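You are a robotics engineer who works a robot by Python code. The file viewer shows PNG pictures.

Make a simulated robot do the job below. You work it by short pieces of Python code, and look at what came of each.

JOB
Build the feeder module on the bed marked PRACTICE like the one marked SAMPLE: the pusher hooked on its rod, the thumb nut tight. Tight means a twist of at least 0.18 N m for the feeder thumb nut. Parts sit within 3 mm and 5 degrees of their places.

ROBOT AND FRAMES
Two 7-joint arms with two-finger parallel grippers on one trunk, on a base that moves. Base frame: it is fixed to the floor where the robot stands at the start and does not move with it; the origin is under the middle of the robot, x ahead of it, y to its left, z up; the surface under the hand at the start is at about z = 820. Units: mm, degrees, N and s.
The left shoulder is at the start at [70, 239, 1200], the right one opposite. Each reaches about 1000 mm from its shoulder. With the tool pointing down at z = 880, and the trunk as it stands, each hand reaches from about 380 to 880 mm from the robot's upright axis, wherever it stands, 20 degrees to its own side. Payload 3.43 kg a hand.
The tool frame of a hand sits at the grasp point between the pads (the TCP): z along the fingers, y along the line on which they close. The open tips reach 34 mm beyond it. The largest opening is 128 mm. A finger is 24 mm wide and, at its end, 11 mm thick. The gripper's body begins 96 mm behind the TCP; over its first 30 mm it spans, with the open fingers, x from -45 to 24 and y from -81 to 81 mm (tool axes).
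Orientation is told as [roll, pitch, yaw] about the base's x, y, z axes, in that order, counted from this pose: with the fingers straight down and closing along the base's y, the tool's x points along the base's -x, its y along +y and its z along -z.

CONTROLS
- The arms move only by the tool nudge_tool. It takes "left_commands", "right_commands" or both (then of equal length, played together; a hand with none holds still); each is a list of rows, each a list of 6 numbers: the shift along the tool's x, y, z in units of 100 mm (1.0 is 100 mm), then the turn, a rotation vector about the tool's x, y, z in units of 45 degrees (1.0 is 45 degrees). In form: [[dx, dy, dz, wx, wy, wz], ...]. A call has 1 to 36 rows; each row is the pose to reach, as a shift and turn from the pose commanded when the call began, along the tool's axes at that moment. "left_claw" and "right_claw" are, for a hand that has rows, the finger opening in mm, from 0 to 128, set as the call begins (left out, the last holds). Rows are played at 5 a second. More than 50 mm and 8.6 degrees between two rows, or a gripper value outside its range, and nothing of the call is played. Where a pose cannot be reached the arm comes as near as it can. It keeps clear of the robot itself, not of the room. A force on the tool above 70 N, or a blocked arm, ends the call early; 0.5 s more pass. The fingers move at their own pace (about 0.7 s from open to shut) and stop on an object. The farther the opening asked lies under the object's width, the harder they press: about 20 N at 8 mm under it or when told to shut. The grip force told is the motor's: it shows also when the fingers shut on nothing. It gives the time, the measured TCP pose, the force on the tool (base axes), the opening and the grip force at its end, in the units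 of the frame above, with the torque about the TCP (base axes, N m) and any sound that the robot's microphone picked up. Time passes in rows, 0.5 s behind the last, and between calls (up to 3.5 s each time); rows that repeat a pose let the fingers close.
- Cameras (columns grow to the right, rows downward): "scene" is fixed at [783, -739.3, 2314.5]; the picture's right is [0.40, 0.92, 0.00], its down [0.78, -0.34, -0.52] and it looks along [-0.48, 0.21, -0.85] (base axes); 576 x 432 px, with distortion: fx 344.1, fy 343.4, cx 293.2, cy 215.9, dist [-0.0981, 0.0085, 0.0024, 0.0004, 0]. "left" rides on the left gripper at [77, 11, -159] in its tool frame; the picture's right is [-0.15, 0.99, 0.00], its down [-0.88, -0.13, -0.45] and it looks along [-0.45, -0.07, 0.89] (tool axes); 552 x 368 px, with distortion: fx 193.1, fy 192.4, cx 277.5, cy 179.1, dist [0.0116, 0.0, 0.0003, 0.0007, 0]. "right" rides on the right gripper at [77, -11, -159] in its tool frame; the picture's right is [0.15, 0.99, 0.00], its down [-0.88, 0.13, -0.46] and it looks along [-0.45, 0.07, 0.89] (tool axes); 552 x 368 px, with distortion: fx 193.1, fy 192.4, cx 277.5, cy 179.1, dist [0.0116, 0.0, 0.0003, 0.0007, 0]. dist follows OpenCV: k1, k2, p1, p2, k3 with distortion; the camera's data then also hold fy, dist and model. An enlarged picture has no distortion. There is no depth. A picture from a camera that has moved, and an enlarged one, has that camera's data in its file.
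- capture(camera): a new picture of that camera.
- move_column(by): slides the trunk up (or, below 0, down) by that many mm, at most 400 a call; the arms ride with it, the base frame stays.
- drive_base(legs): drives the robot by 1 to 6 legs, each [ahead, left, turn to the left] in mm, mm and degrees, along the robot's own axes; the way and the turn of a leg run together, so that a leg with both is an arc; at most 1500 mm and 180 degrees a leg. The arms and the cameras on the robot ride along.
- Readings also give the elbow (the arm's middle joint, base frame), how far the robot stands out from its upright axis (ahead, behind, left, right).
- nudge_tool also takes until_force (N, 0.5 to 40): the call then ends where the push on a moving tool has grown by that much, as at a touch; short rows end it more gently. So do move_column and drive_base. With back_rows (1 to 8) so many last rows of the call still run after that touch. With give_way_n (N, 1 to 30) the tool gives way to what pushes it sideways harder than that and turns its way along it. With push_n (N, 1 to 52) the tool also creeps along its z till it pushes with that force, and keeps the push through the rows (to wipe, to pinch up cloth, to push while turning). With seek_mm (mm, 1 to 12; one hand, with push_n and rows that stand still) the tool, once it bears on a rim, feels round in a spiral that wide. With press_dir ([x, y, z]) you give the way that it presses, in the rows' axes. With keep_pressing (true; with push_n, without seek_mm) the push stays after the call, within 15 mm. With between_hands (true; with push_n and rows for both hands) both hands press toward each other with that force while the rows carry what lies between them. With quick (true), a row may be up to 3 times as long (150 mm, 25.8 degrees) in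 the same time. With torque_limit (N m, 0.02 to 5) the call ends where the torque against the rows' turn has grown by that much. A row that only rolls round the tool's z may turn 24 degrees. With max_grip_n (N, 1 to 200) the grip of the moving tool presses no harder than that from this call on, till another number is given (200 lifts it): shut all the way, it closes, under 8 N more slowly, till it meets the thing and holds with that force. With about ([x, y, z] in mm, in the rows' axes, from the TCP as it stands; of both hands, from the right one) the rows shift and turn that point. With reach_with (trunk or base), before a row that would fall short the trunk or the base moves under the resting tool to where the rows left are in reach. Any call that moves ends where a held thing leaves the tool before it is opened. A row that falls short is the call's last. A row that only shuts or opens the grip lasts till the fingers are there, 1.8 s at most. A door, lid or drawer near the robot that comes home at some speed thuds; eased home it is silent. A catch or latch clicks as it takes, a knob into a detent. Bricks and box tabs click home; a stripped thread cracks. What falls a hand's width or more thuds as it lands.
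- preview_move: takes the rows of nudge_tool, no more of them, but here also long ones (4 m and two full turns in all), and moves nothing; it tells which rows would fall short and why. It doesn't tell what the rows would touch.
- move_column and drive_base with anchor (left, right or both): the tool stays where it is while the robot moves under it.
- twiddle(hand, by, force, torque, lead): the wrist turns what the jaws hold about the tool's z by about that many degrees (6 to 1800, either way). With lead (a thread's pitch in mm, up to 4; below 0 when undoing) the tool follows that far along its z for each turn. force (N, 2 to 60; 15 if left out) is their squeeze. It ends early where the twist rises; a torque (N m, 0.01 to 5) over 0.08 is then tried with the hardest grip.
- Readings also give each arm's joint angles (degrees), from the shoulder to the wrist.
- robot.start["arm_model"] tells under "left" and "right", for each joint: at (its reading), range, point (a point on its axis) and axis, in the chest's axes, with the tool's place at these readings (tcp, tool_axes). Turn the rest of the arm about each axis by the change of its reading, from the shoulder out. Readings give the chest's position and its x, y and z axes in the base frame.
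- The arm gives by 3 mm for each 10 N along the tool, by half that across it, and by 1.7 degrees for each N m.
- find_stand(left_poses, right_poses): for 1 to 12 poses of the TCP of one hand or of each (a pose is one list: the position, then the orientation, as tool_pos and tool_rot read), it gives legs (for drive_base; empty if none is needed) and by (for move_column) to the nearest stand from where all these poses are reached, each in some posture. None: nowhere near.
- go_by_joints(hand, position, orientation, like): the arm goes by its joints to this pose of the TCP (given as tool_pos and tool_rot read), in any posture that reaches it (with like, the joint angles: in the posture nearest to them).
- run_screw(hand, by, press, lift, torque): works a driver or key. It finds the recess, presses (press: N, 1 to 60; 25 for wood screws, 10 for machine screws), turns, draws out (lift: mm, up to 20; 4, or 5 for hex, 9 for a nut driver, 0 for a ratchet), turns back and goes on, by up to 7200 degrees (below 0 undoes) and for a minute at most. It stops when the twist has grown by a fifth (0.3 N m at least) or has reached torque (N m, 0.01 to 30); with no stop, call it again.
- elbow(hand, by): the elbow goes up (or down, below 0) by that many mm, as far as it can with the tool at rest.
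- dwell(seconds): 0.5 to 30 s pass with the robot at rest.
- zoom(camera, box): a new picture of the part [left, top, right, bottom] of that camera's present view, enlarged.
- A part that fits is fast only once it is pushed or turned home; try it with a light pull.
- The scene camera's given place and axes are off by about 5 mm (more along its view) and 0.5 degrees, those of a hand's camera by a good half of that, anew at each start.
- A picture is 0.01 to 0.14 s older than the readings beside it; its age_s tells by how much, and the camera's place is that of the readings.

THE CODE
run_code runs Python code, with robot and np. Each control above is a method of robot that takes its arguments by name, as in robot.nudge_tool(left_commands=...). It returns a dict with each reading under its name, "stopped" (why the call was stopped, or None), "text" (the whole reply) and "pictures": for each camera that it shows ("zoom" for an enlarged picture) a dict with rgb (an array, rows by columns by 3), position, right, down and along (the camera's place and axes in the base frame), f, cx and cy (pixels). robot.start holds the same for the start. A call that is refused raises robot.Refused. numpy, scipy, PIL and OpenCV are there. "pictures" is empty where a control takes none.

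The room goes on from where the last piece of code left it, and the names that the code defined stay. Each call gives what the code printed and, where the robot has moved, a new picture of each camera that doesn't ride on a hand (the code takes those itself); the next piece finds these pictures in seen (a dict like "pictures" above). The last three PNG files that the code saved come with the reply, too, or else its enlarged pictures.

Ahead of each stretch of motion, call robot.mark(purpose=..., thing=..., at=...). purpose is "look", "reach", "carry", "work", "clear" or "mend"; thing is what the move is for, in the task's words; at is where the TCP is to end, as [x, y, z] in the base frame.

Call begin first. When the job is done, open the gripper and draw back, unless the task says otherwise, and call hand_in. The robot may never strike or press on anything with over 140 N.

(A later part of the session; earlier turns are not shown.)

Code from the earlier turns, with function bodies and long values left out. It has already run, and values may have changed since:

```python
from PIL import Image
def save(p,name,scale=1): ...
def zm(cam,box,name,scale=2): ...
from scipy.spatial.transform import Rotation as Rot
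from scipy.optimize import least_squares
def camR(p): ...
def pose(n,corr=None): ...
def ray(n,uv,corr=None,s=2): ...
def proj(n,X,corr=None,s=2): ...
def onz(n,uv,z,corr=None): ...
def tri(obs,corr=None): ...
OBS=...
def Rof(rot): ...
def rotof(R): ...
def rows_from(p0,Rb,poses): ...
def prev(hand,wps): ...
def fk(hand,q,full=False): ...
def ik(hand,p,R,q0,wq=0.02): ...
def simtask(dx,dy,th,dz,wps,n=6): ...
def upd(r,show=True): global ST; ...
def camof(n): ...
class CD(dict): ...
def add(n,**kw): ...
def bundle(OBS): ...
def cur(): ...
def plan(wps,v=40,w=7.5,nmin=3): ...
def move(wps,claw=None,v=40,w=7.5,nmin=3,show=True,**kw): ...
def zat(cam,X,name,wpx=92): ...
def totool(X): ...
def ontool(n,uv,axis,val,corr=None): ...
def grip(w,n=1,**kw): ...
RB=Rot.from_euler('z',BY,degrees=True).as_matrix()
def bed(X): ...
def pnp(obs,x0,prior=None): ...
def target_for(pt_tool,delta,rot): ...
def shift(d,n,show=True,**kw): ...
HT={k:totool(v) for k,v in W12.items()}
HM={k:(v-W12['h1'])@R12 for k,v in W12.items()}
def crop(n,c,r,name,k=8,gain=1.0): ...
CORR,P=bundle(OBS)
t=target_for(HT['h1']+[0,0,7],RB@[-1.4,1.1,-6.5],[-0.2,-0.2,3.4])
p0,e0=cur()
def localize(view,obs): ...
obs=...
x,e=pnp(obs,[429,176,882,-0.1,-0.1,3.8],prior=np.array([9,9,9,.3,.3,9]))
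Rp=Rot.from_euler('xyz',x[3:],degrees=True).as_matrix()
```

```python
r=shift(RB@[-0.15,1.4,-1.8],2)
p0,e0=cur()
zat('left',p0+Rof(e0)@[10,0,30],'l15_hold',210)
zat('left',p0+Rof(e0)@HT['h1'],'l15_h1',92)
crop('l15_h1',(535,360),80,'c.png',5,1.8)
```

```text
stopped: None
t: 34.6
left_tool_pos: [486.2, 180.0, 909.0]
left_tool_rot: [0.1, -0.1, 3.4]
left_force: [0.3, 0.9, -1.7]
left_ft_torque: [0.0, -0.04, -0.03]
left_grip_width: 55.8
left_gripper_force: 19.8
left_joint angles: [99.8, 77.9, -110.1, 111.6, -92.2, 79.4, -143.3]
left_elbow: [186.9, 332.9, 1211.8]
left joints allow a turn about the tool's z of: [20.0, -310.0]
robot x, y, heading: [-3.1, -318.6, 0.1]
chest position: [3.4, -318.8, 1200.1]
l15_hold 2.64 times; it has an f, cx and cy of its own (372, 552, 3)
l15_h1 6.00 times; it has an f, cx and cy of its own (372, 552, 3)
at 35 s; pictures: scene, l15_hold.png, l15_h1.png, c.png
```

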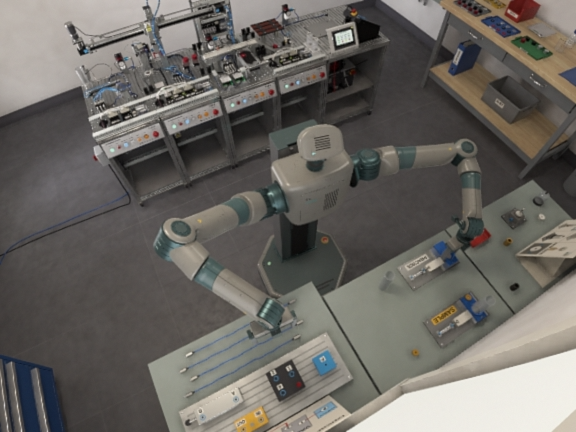

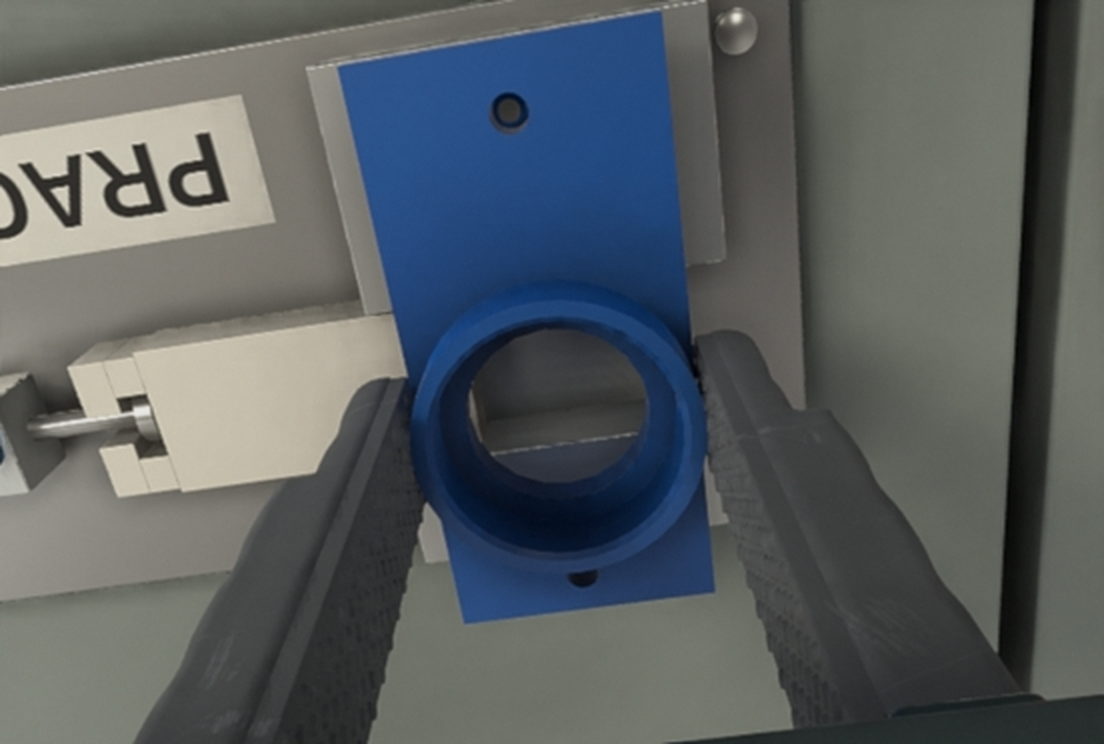

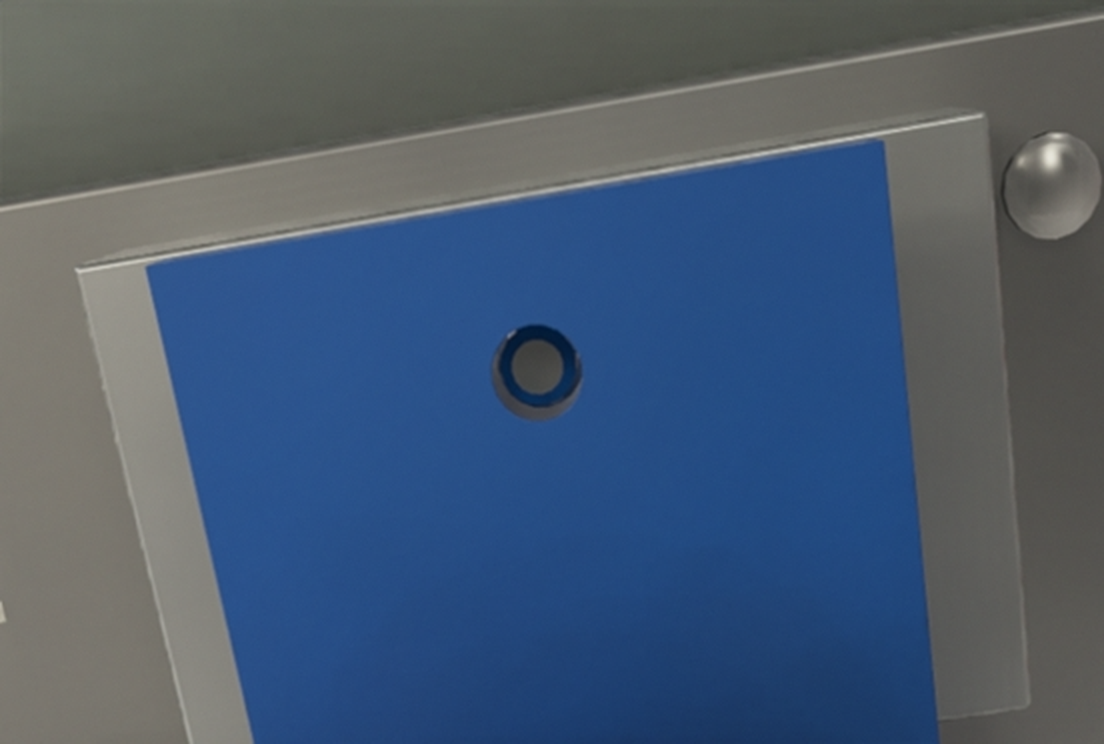

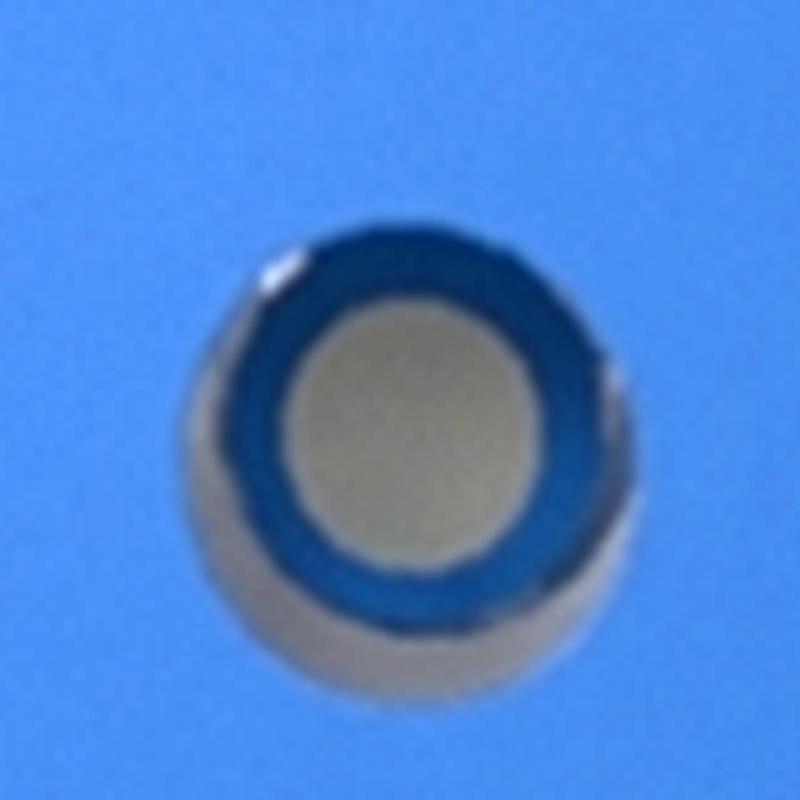

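```python
r=shift([0.1,-0.1,-24.5],8,until_force=6)
p0,e0=cur()
zat('left',p0+Rof(e0)@[10,0,30],'l16_hold',210)
zat('scene',[485,160,850],'s_prac3',96)
```

```text
stopped: stopped in row 8 (left hand): the force on the tool changed by as much as was asked; the commanded pose now lies on the row's line, as far along as the tool got
t: 37.2
left_tool_pos: [487.5, 179.7, 887.3]
left_tool_rot: [0.1, 0.0, 3.4]
left_force: [-1.5, 1.0, 0.5]
left_ft_torque: [-0.03, 0.01, 0.02]
left_grip_width: 55.8
left_gripper_force: 19.8
left_joint angles: [100.6, 77.1, -114.4, 110.9, -93.1, 75.9, -143.1]
left_elbow: [194.8, 331.4, 1210.0]
left joints allow a turn about the tool's z of: [30.0, -310.0]
robot x, y, heading: [-3.1, -318.6, 0.1]
chest position: [3.5, -318.4, 1198.7]
stopped in row 8 (left hand): the force on the tool changed by as much as was asked; the commanded pose now lies on the row's line, as far along as the tool got
l16_hold 2.64 times; it has an f, cx and cy of its own (372, 552, 3)
s_prac3 5.61 times; it has an f, cx and cy of its own (435, 576, 3)
at 37 s; pictures: scene, l16_hold.png, s_prac3.png
```

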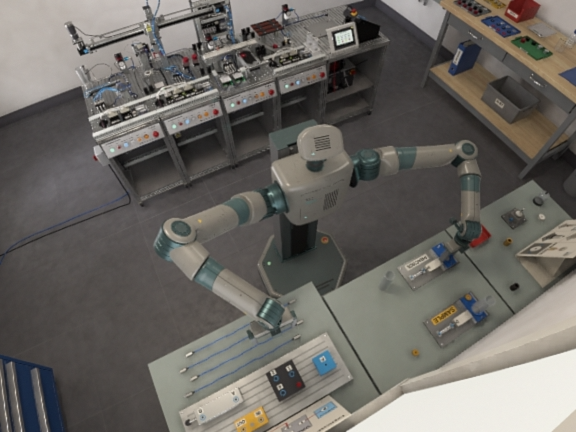

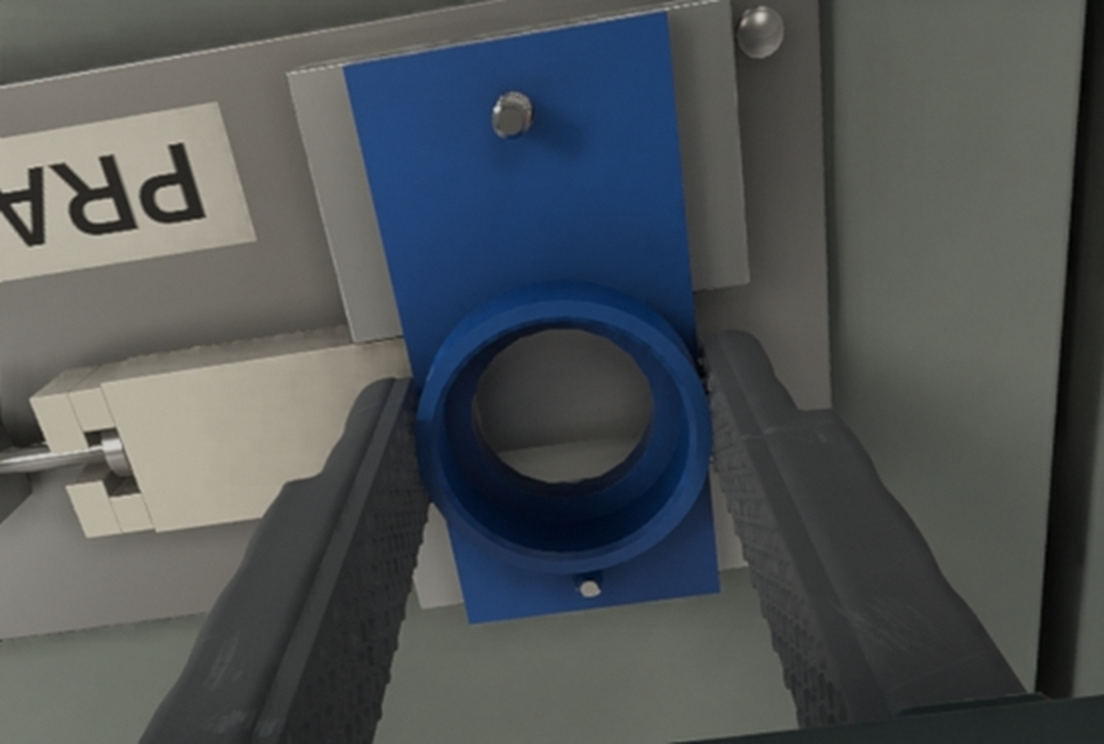

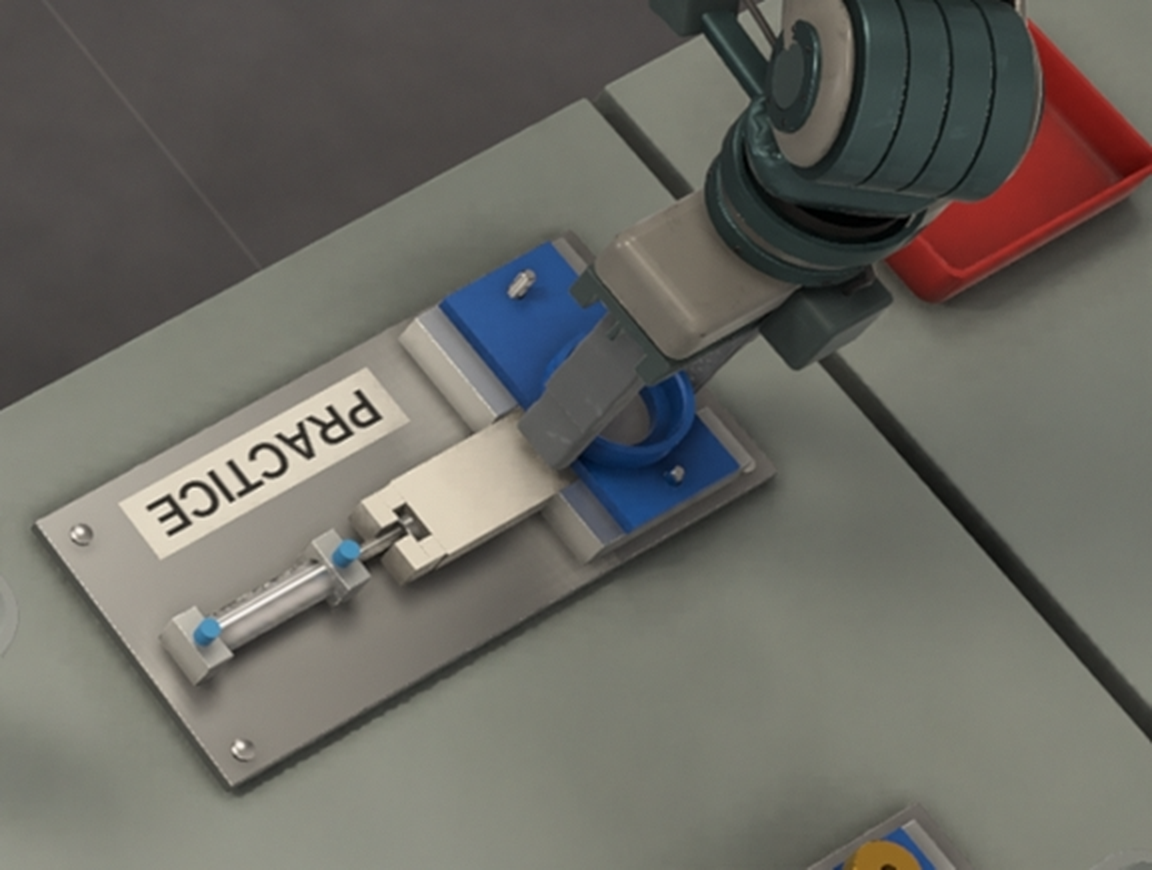

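```python
robot.mark(purpose="clear",thing="blue tube holder",at=[490,175,935])
r=grip(68)
nut=P['nut']; print('nut',nut,'dia',np.linalg.norm(onz('l4_nut',(540,203),nut[2])-onz('l4_nut',(585,548),nut[2])))
robot.mark(purpose="reach",thing="feeder thumb nut",at=[nut[0],nut[1],862])
wps=[[489,177,925,0,0,4],[600,20,955,0,0,8],[755,-160,935,0,0,14],[nut[0],nut[1],890,0,0,15]]
rows,T=plan(wps); print(robot.preview_move(left_commands=rows)['text'])
r=move(wps)
zat('left',nut,'l17_nut',140)
zat('scene',[485,160,850],'s_prac3',96)
zat('right',nut,'r3_nut',92)
```

```text
stopped: None
t: 38.4
left_tool_pos: [485.5, 179.4, 886.7]
left_tool_rot: [0.0, 0.0, 3.4]
left_force: [-0.5, 0.0, -0.6]
left_mean force: [-0.14, 0.34, 0.0]
left_ft_torque: [-0.02, -0.01, 0.0]
left_grip_width: 67.8
left_gripper_force: 0.0
left_joint angles: [100.5, 77.2, -114.4, 110.9, -93.0, 75.9, -143.2]
left_elbow: [195.1, 329.0, 1208.0]
left joints allow a turn about the tool's z of: [20.0, -310.0]
robot x, y, heading: [-3.1, -318.6, 0.1]
chest position: [3.7, -318.5, 1198.8]
nut [ 781.92 -188.31  838.41] dia 25.591533735088667
every row is in reach
16 rows; stopped: None
t: 42.5
left_tool_pos: [782.2, -188.9, 890.2]
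left_tool_rot: [0.1, -0.2, 14.7]
left_force: [0.6, 0.5, -0.1]
left_ft_torque: [0.02, -0.01, -0.01]
left_grip_width: 67.8
left_gripper_force: 0.1
left_joint angles: [89.9, 13.0, -104.4, 51.4, -81.3, 78.6, -127.9]
left_elbow: [493.3, -11.2, 1188.1]
left joints allow a turn about the tool's z of: [40.0, -310.0]
robot x, y, heading: [-3.1, -318.6, 0.1]
chest position: [6.8, -320.9, 1198.9]
l17_nut 3.95 times; it has an f, cx and cy of its own (372, 552, 3)
s_prac3 5.61 times; it has an f, cx and cy of its own (435, 576, 3)
r3_nut 6.11 times; it has an f, cx and cy of its own (372, 552, 3)
at 43 s; pictures: scene, l17_nut.png, s_prac3.png, r3_nut.png
```

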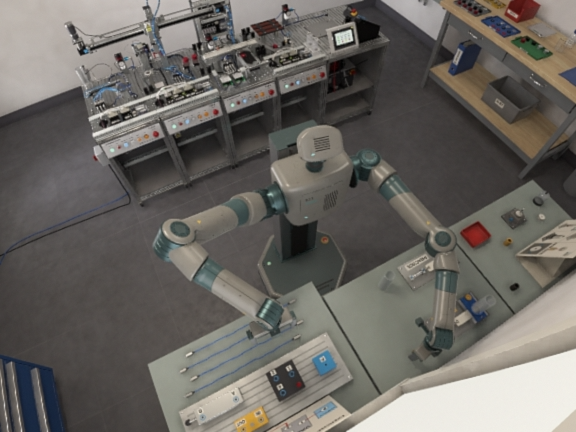

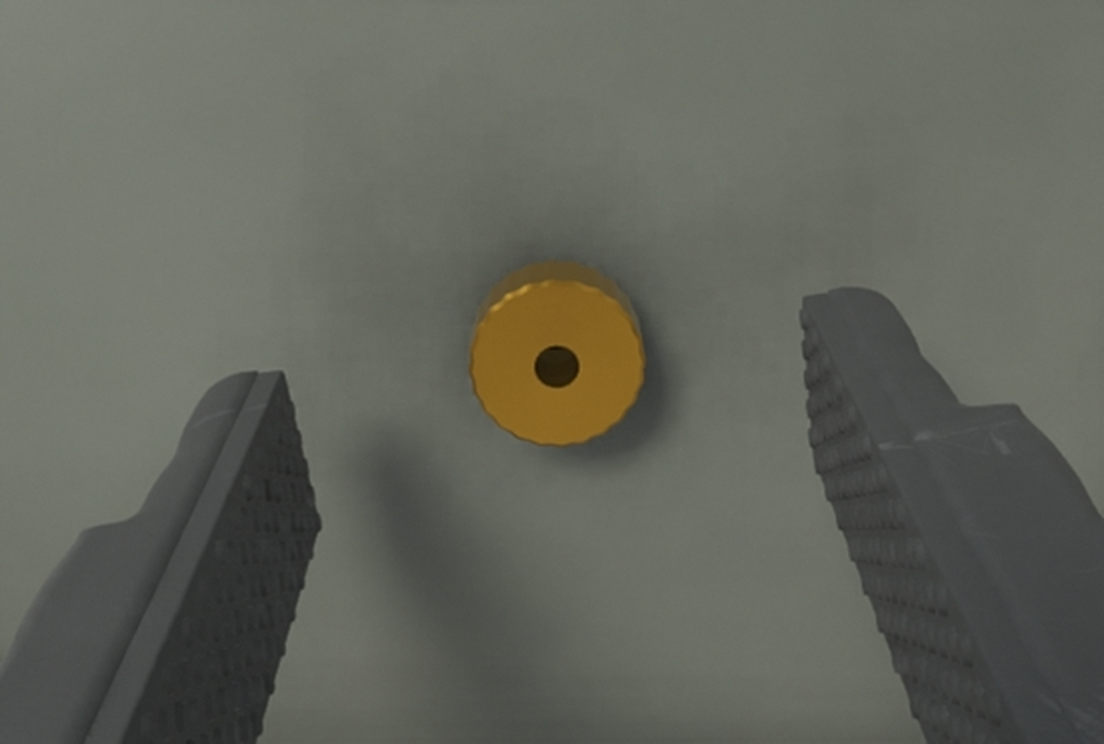

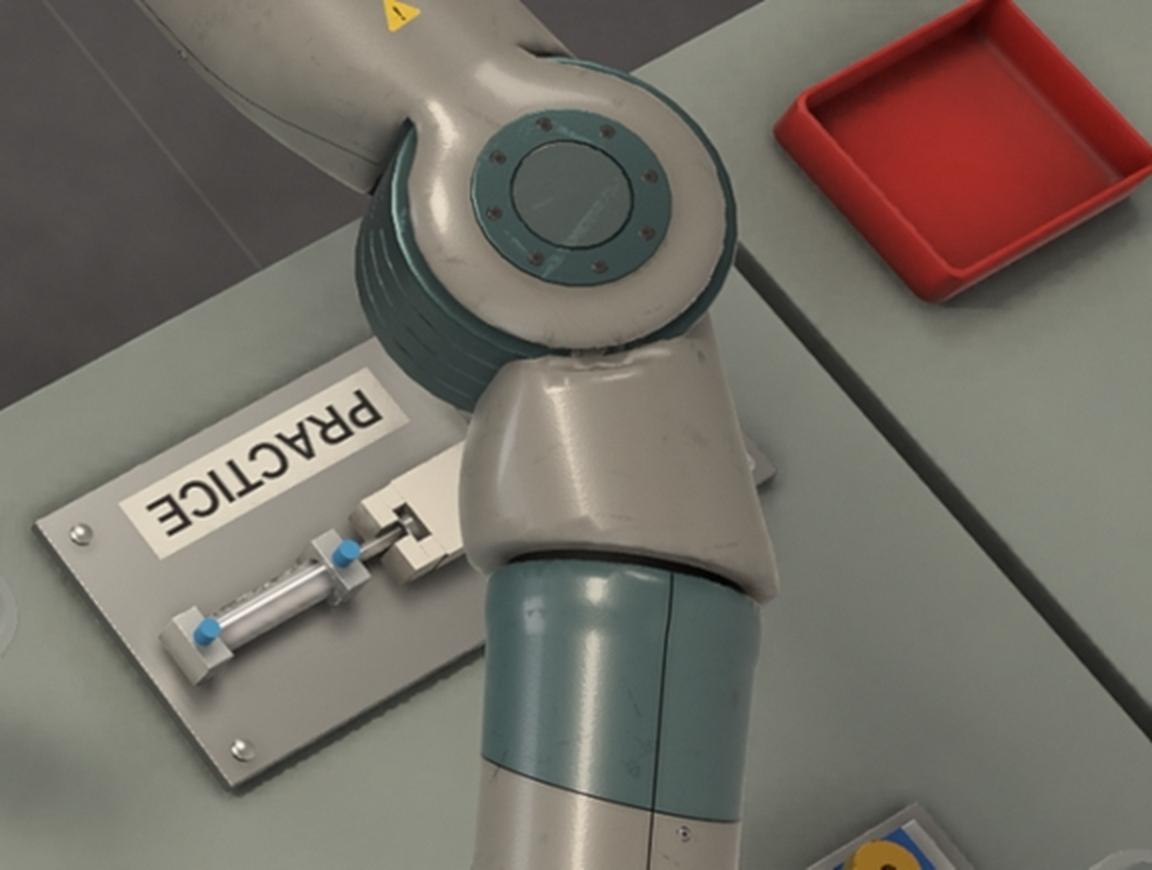

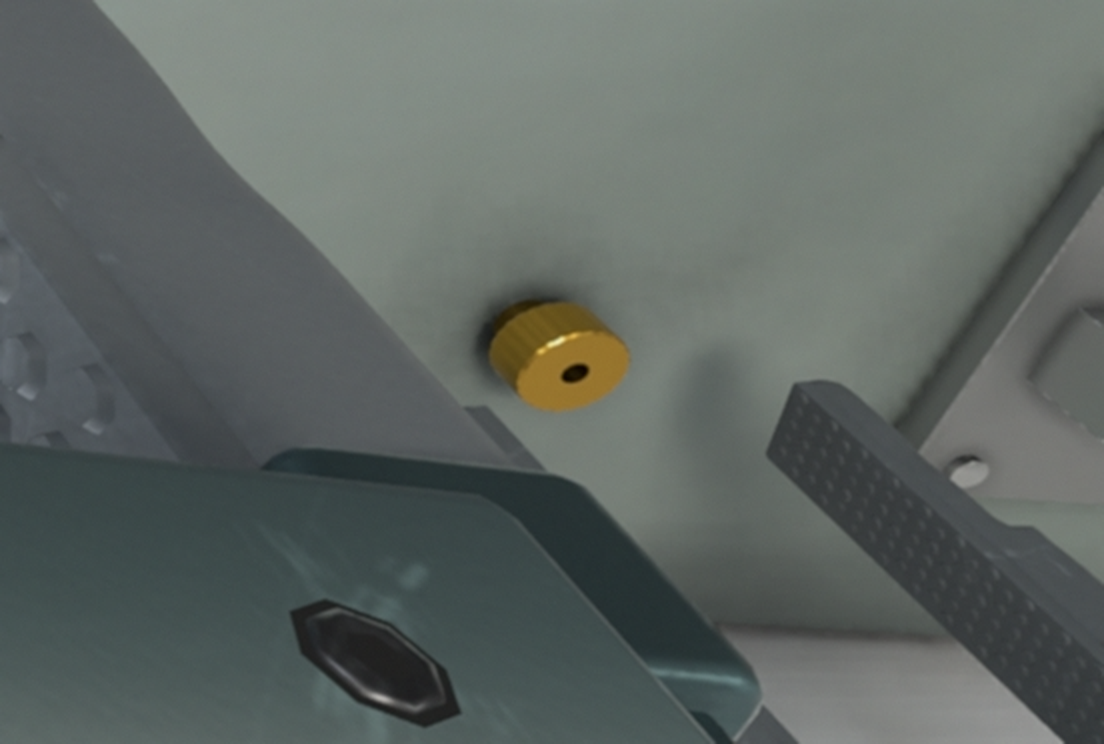

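```python
for uv in [(283,371),(321,525),(803,297)]: print('tip',ontool('l17_nut',uv,2,34))
n0=onz('l17_nut',(556.5,366.5),838.5); print(n0,totool(n0))
r=move([[n0[0],n0[1],862.5,0,0,14.7]],claw=44,v=12)
zat('left',nut,'l18_nut',110)
zat('right',nut,'r4_nut',92)
```

```text
tip [ 12.28 -34.85  34.  ]
tip [-10.95 -34.67  34.  ]
tip [12.2  34.85 34.  ]
[ 781.06 -188.28  838.5 ] [ 1.12  0.8  51.7 ]
5 rows; stopped: None
t: 44.1
left_tool_pos: [782.1, -185.7, 863.4]
left_tool_rot: [-0.1, 0.3, 14.6]
left_force: [-0.1, 0.4, 0.3]
left_ft_torque: [-0.02, 0.03, 0.0]
left_grip_width: 43.3
left_gripper_force: 0.1
left_joint angles: [87.6, 12.5, -104.5, 49.5, -81.7, 77.0, -129.1]
left_elbow: [491.9, -17.9, 1172.4]
left joints allow a turn about the tool's z of: [40.0, -310.0]
robot x, y, heading: [-3.1, -318.6, 0.1]
chest position: [6.7, -320.8, 1198.9]
l18_nut 5.02 times; it has an f, cx and cy of its own (372, 552, 3)
r4_nut 6.11 times; it has an f, cx and cy of its own (372, 552, 3)
at 44 s; pictures: scene, l18_nut.png, r4_nut.png
```

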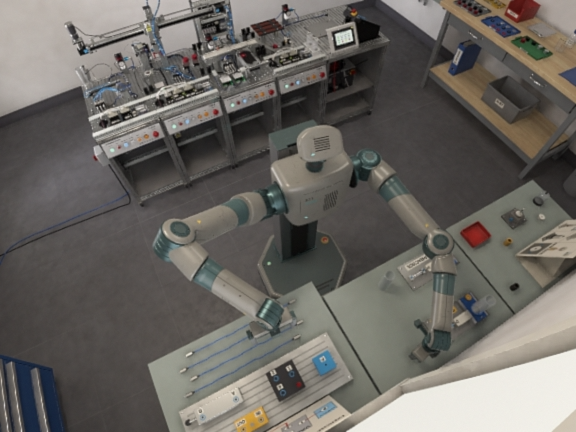

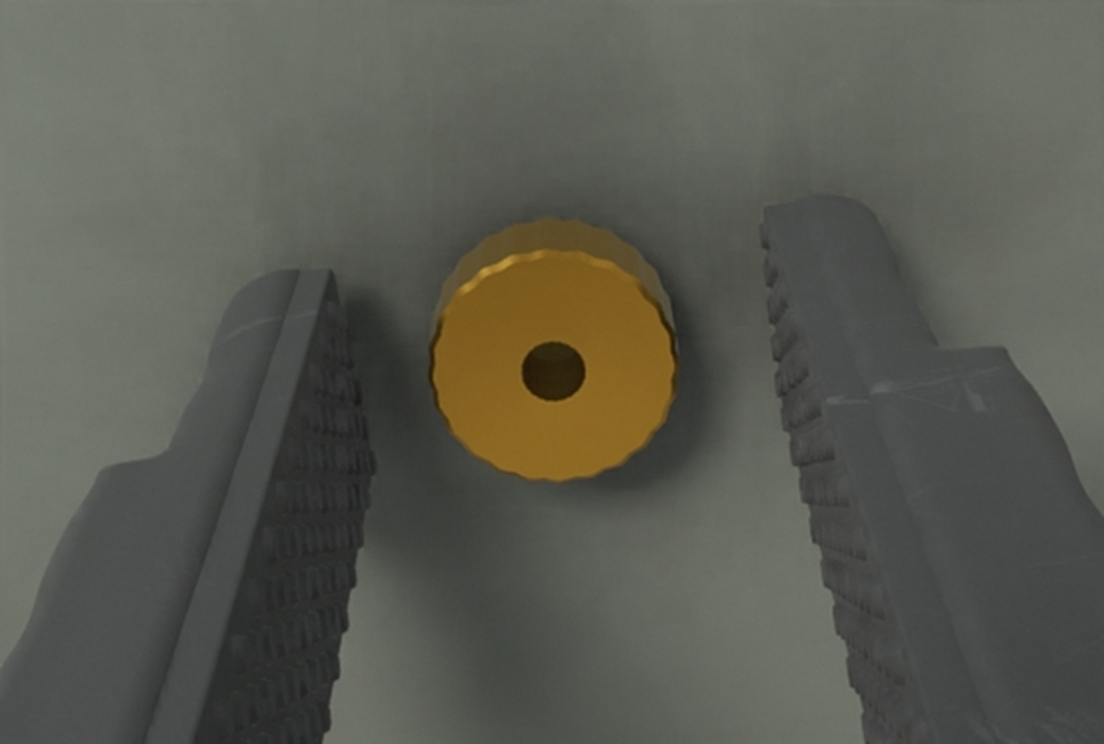

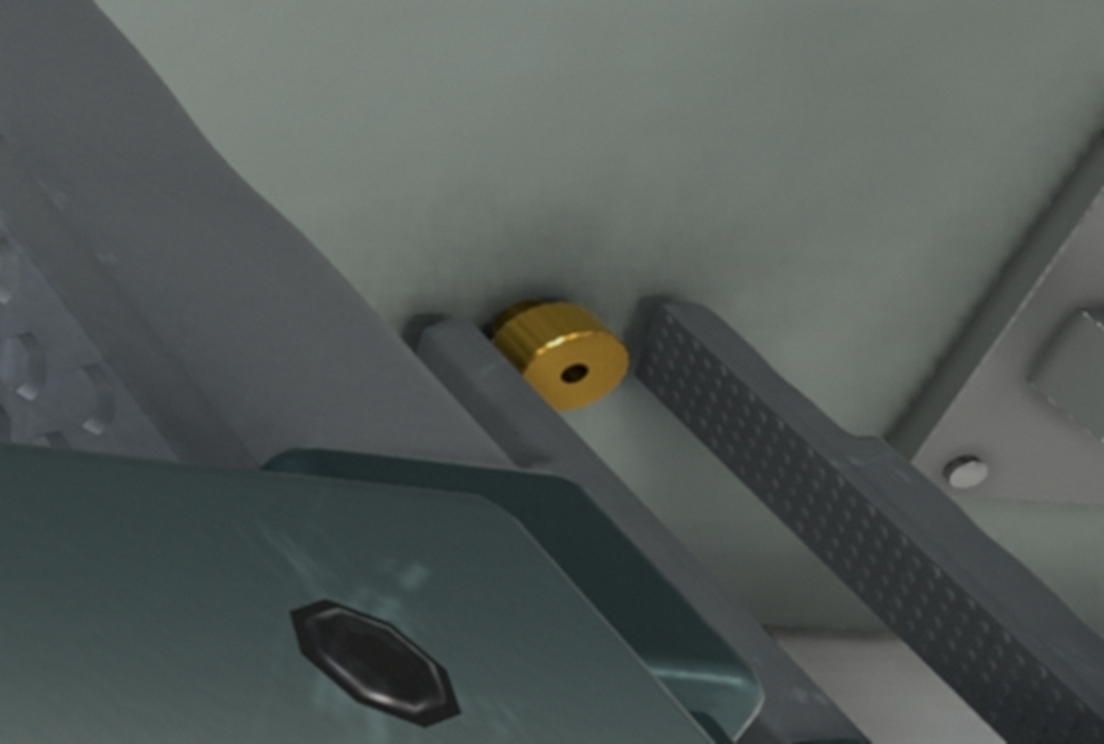

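```python
nt=totool(onz('l18_nut',(553.5,371),838.5)); print(nt)
dx=(nt[0]-0.4)/100; dy=nt[1]/100
r=upd(robot.nudge_tool(left_commands=[[dx,dy,0,0,0,0]]*3,left_claw=15))
zat('left',nut,'l19_nut',110)
```

```text
[ 0.99 -2.59 24.91]
t: 44.7
left_tool_pos: [781.3, -189.9, 860.9]
left_tool_rot: [-0.2, 0.0, 14.7]
left_force: [-0.8, -0.6, 0.0]
left_mean force: [0.1, 0.43, 0.65]
left_ft_torque: [0.04, 0.02, -0.01]
left_grip_width: 23.8
left_gripper_force: 17.4
left_joint angles: [87.7, 12.6, -104.5, 50.3, -82.0, 76.5, -128.4]
left_elbow: [493.6, -15.2, 1172.3]
left joints allow a turn about the tool's z of: [40.0, -310.0]
robot x, y, heading: [-3.1, -318.6, 0.1]
chest position: [6.7, -320.8, 1198.9]
l19_nut 5.02 times; it has an f, cx and cy of its own (372, 552, 3)
at 45 s; pictures: scene, l19_nut.png
```

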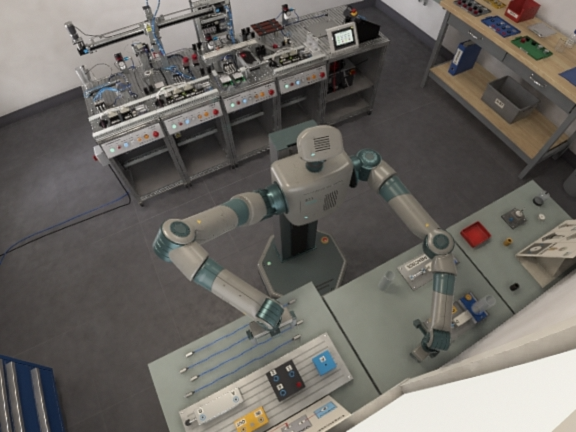

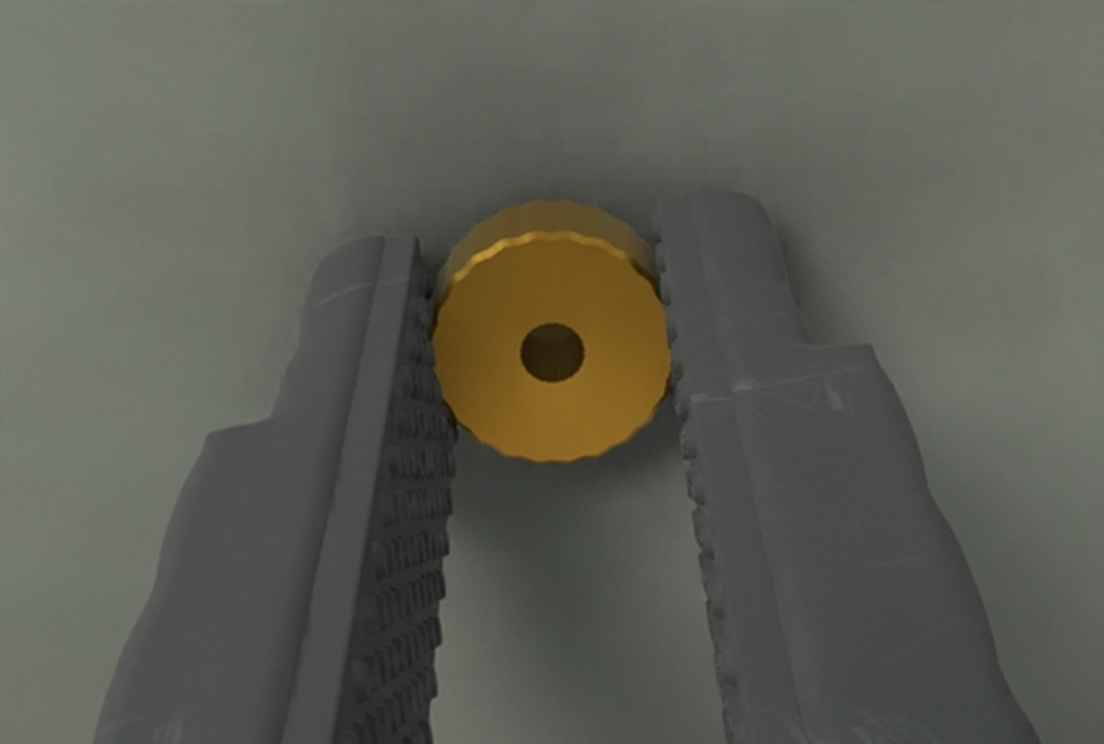

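```python
NT=totool(onz('l19_nut',(552.5,352.5),838.5)); print(NT)
rot=[-0.1,0.0,183.8]; Rg=Rof(rot)
t=np.r_[P['p_stud'][:2],872.2+18+8]-Rg@NT; print(t)
robot.mark(purpose="carry",thing="feeder thumb nut",at=[t[0],t[1],t[2]-9])
wps=[[765,-175,915,0,0,24],[610,-10,965,0,0,100],[460,150,955,0,0,168],[*t,*rot]]
rows,T=plan(wps,w=8); print(robot.preview_move(left_commands=rows)['text'])
print(np.array([[ (q[:3]+Rof(q[3:])@c)[0] for c in ([-45,81,-96],[-45,-81,-96],[24,81,-96],[24,-81,-96],[100,11,-170])] for q in T]).max())
r=move(wps,w=8)
p0,e0=cur()
zat('left',p0+Rof(e0)@[15,0,45],'l20_bed',230)
zat('left',p0+Rof(e0)@[0,0,35],'l20_nut',110)
zat('right',P['p_stud'],'r5_stud',92)
```

```text
[ 1.29  1.22 22.4 ]
[427.97 176.36 920.6 ]
every row is in reach
844.1482572642635
24 rows; stopped: None
t: 50.8
left_tool_pos: [426.2, 174.1, 923.7]
left_tool_rot: [-0.3, -0.1, -176.0]
left_force: [0.5, -0.3, -0.3]
left_ft_torque: [0.0, 0.0, 0.03]
left_grip_width: 23.8
left_gripper_force: 17.7
left_joint angles: [112.9, 84.8, -120.8, 121.8, -92.7, 82.2, 40.4]
left_elbow: [136.7, 343.4, 1210.6]
left joints allow a turn about the tool's z of: [210.0, -130.0]
robot x, y, heading: [-3.1, -318.6, 0.1]
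chest position: [4.0, -317.7, 1197.8]
l20_bed 2.41 times; it has an f, cx and cy of its own (372, 552, 3)
l20_nut 5.02 times; it has an f, cx and cy of its own (372, 552, 3)
r5_stud 6.05 times; it has an f, cx and cy of its own (372, 552, 3)
at 51 s; pictures: scene, l20_bed.png, l20_nut.png, r5_stud.png
```

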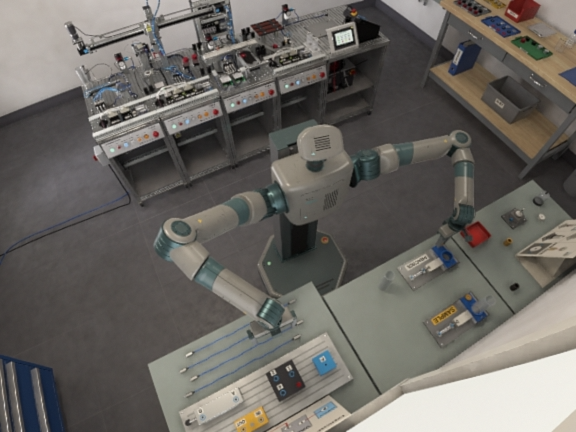

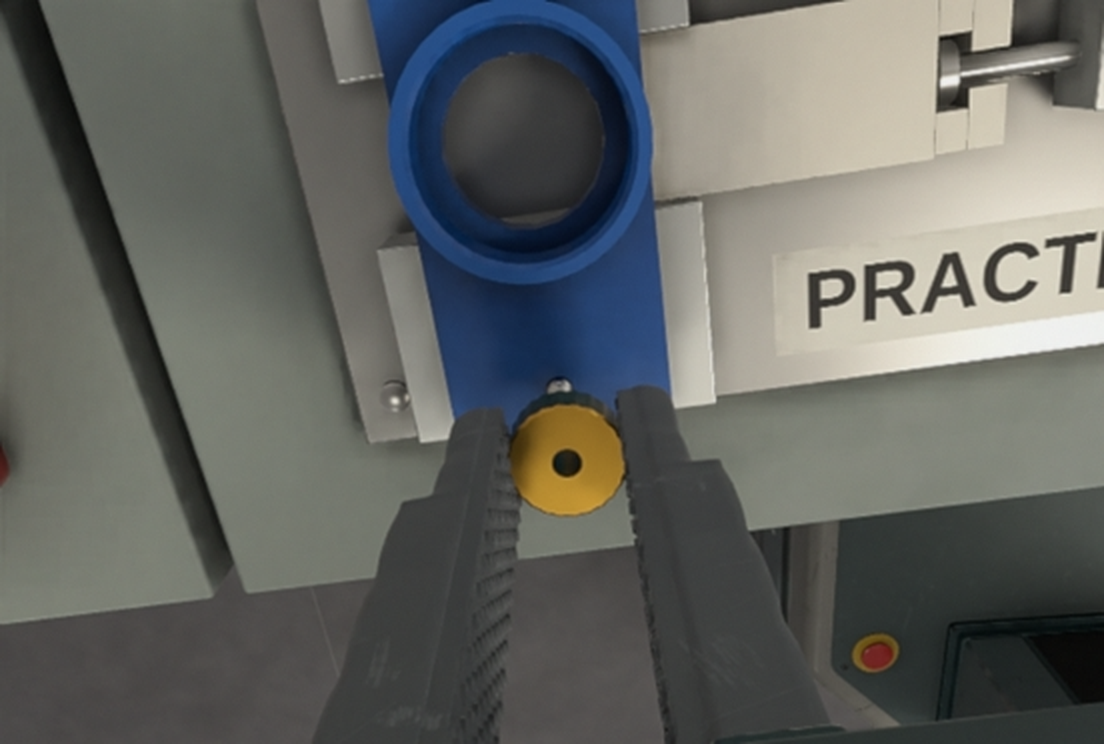

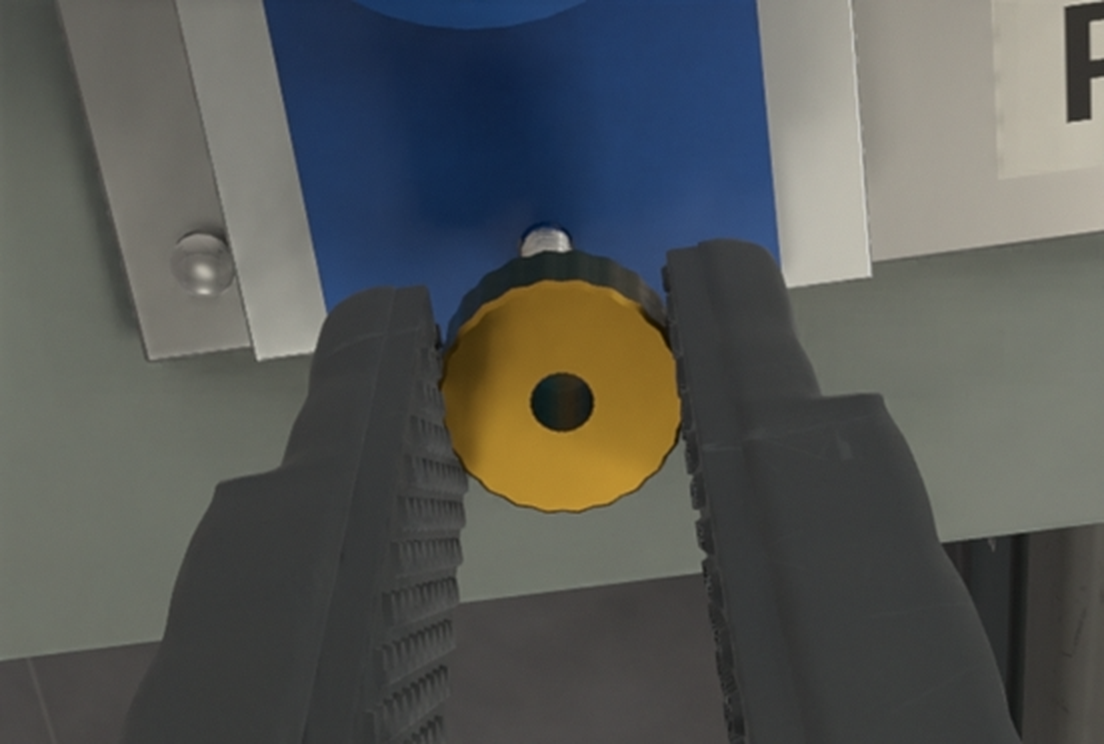

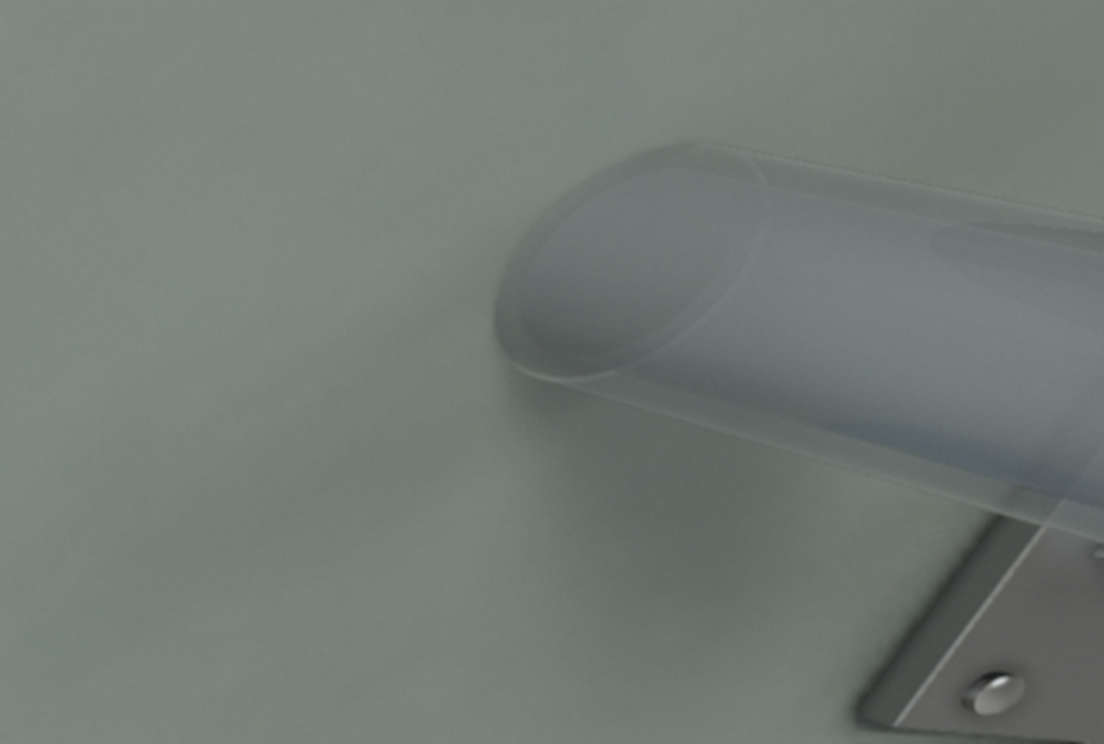

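```python
add('l20_nut',p_A1=(872,276),p_A4=(257,361),p_lab4=(998,180))
add('l20_bed',p_A2=(701,202),p_A3=(378,250),p_B1=(689,25),p_B4=(338,82),p_lab3=(773,255))
add('l16_hold',p_A1=(287,73),p_A2=(354,343),p_A3=(749,282),p_lab4=(217,101),p_lab3=(256,239),p_B2=(421,609))
add('l15_h1',p_A1=(77,270),p_A4=(985,114),p_A3=(1029,704),p_stud=(537.5,367))
add('l15_hold',p_A2=(364,314),p_lab4=(241,94),p_lab3=(275,222))
add('l17_nut',nut=(556.5,366.5)); add('l18_nut',nut=(553.5,371))
CORR,P=bundle(OBS); print(CORR['Ml'],CORR['l20'])
for k in P:
    if k[:3] in('p_A','p_B','p_s','nut','s_n') : print(k,P[k],bed(P[k]),tri(OBS[k])[1])
p0,e0=cur()
for zt in (22.4,23.4,24.4):
    nt=ontool('l20_nut',(562.5,402),2,zt); print(nt,bed(p0+Rof(e0)@(nt+[0,0,18])))
print('stud foot',proj('l20_nut',np.r_[P['p_stud'][:2],855.8]), 'tips',ontool('l20_nut',(428,286),2,34),ontool('l20_nut',(668,251),2,34))
zat('scene',P['p_stud'],'s_stud',96)
```

```text
[-1.44  0.82 -0.56  0.09 -0.29 -0.12] [-1.77  0.97 -1.22  0.11 -0.33 -0.11]
p_scr1 [438.75 -36.59 829.98] [ -61.65 -152.8   829.98] [0.22 0.04 0.21 0.16 0.09]
p_scr2 [542.28 -29.71 830.32] [  42.11 -152.88  830.32] [0.18 0.26 0.29 0.08 0.33 0.23 0.04 0.11]
p_A1 [419.81 134.97 848.79] [-69.02  19.65 848.79] [0.67 0.16 0.08 0.25 0.57 0.04 0.07 0.15 0.08]
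p_A2 [470.36 138.14 849.07] [-18.38  19.42 849.07] [0.19 0.22 0.14 0.3  0.27 0.3  0.18 0.36]
p_A3 [465.24 217.43 848.23] [-18.16  98.87 848.23] [0.3  0.28 0.16 0.17 0.45 0.25 0.03]
p_A4 [414.56 214.04 848.78] [-68.96  98.89 848.78] [0.14 0.22 0.1  0.02 0.13 0.03]
p_B1 [507.79 140.62 848.51] [ 19.13  19.38 848.51] [0.48 0.35 0.15 0.2  0.04]
p_B2 [534.82 142.49 848.72] [ 46.23  19.43 848.72] [0.86 0.37 0.35 0.29 0.32]
p_B3 [529.4  221.8  848.95] [ 46.15  98.92 848.95] [0.76 0.46 0.55 0.04]
p_B4 [502.8  220.07 848.16] [ 19.49  98.99 848.16] [0.51 0.1  0.3  0.16 0.11]
p_stud [428.83 175.32 871.93] [-57.31  59.3  871.93] [0.55 0.1  0.38 0.14 0.12]
s_nut [691.25 142.48 875.29] [202.3    8.91 875.29] [0.29 0.14 0.12 0.07]
nut [ 781.71 -188.27  838.33] [ 270.35 -327.16  838.33] [0.19 0.15 0.15 0.03 0.06 0.   0.04]
[ 1.63  0.62 22.4 ] [-58.46  57.86 883.29]
[ 1.22  0.57 23.4 ] [-58.88  57.91 882.3 ]
[ 0.8   0.52 24.4 ] [-59.3   57.97 881.3 ]
stud foot [546.76 249.54] tips [ 11.84 -11.96  34.  ] [11.89 13.25 34.  ]
s_stud 5.64 times; it has an f, cx and cy of its own (435, 576, 3)
at 51 s; pictures: s_stud.png
```

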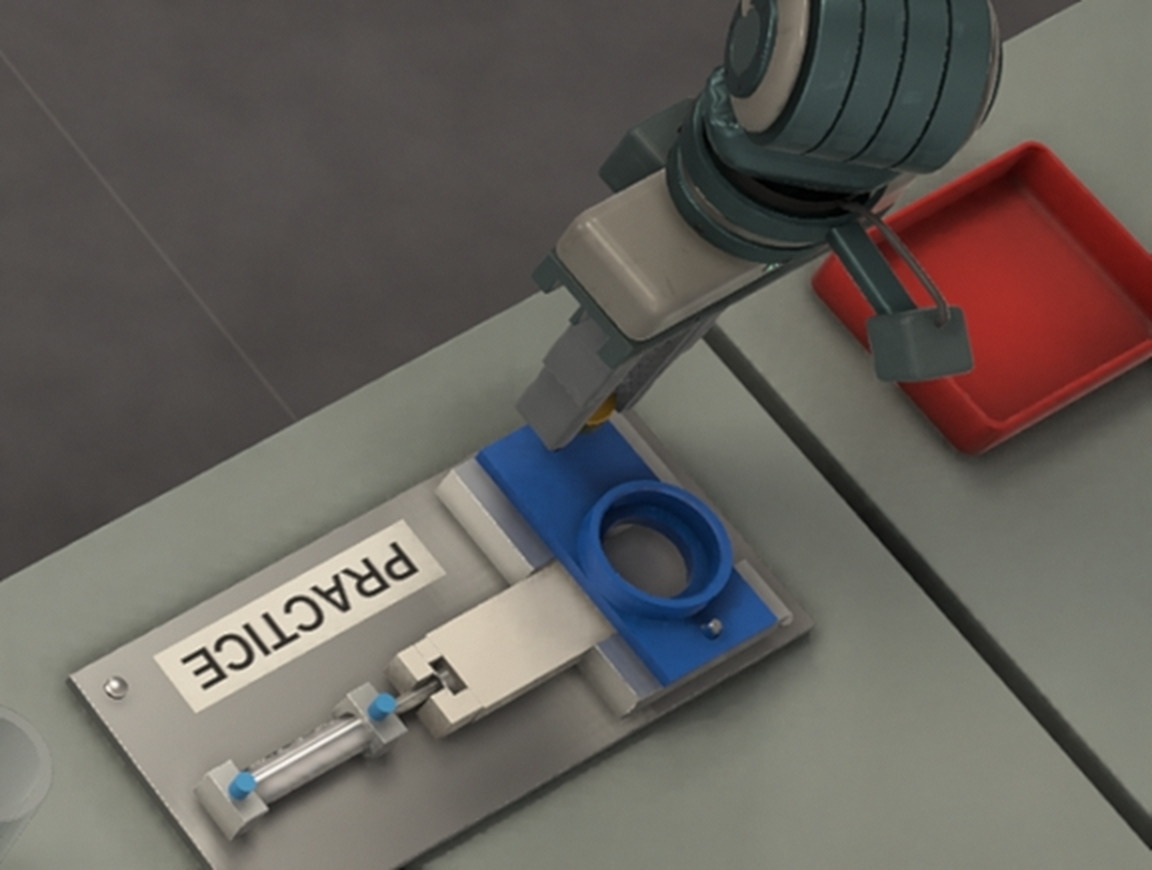

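```python
NT=ontool('l20_nut',(562.5,402),2,23.6)
t=target_for(NT+[0,0,18],RB@[1.65,1.35,-8],[-0.1,-0.05,184]); print(t)
r=move([t],nmin=3)
p0,e0=cur()
zat('left',p0+Rof(e0)@[15,0,45],'l21_bed',230)
zat('left',p0+Rof(e0)@[0,0,35],'l21_nut',110)
```

```text
[427.71 175.7  915.7   -0.1   -0.05 184.  ]
3 rows; stopped: None
t: 51.8
left_tool_pos: [428.0, 176.8, 916.5]
left_tool_rot: [-0.2, -0.1, -176.0]
left_force: [0.1, -0.2, 0.0]
left_ft_torque: [0.01, 0.02, 0.06]
left_grip_width: 23.8
left_gripper_force: 17.5
left_joint angles: [111.9, 84.6, -121.1, 121.2, -93.3, 81.1, 40.0]
left_elbow: [137.1, 343.9, 1208.1]
left joints allow a turn about the tool's z of: [210.0, -130.0]
robot x, y, heading: [-3.1, -318.6, 0.1]
chest position: [3.9, -317.7, 1197.8]
l21_bed 2.41 times; it has an f, cx and cy of its own (372, 552, 3)
l21_nut 5.02 times; it has an f, cx and cy of its own (372, 552, 3)
at 52 s; pictures: scene, l21_bed.png, l21_nut.png
```

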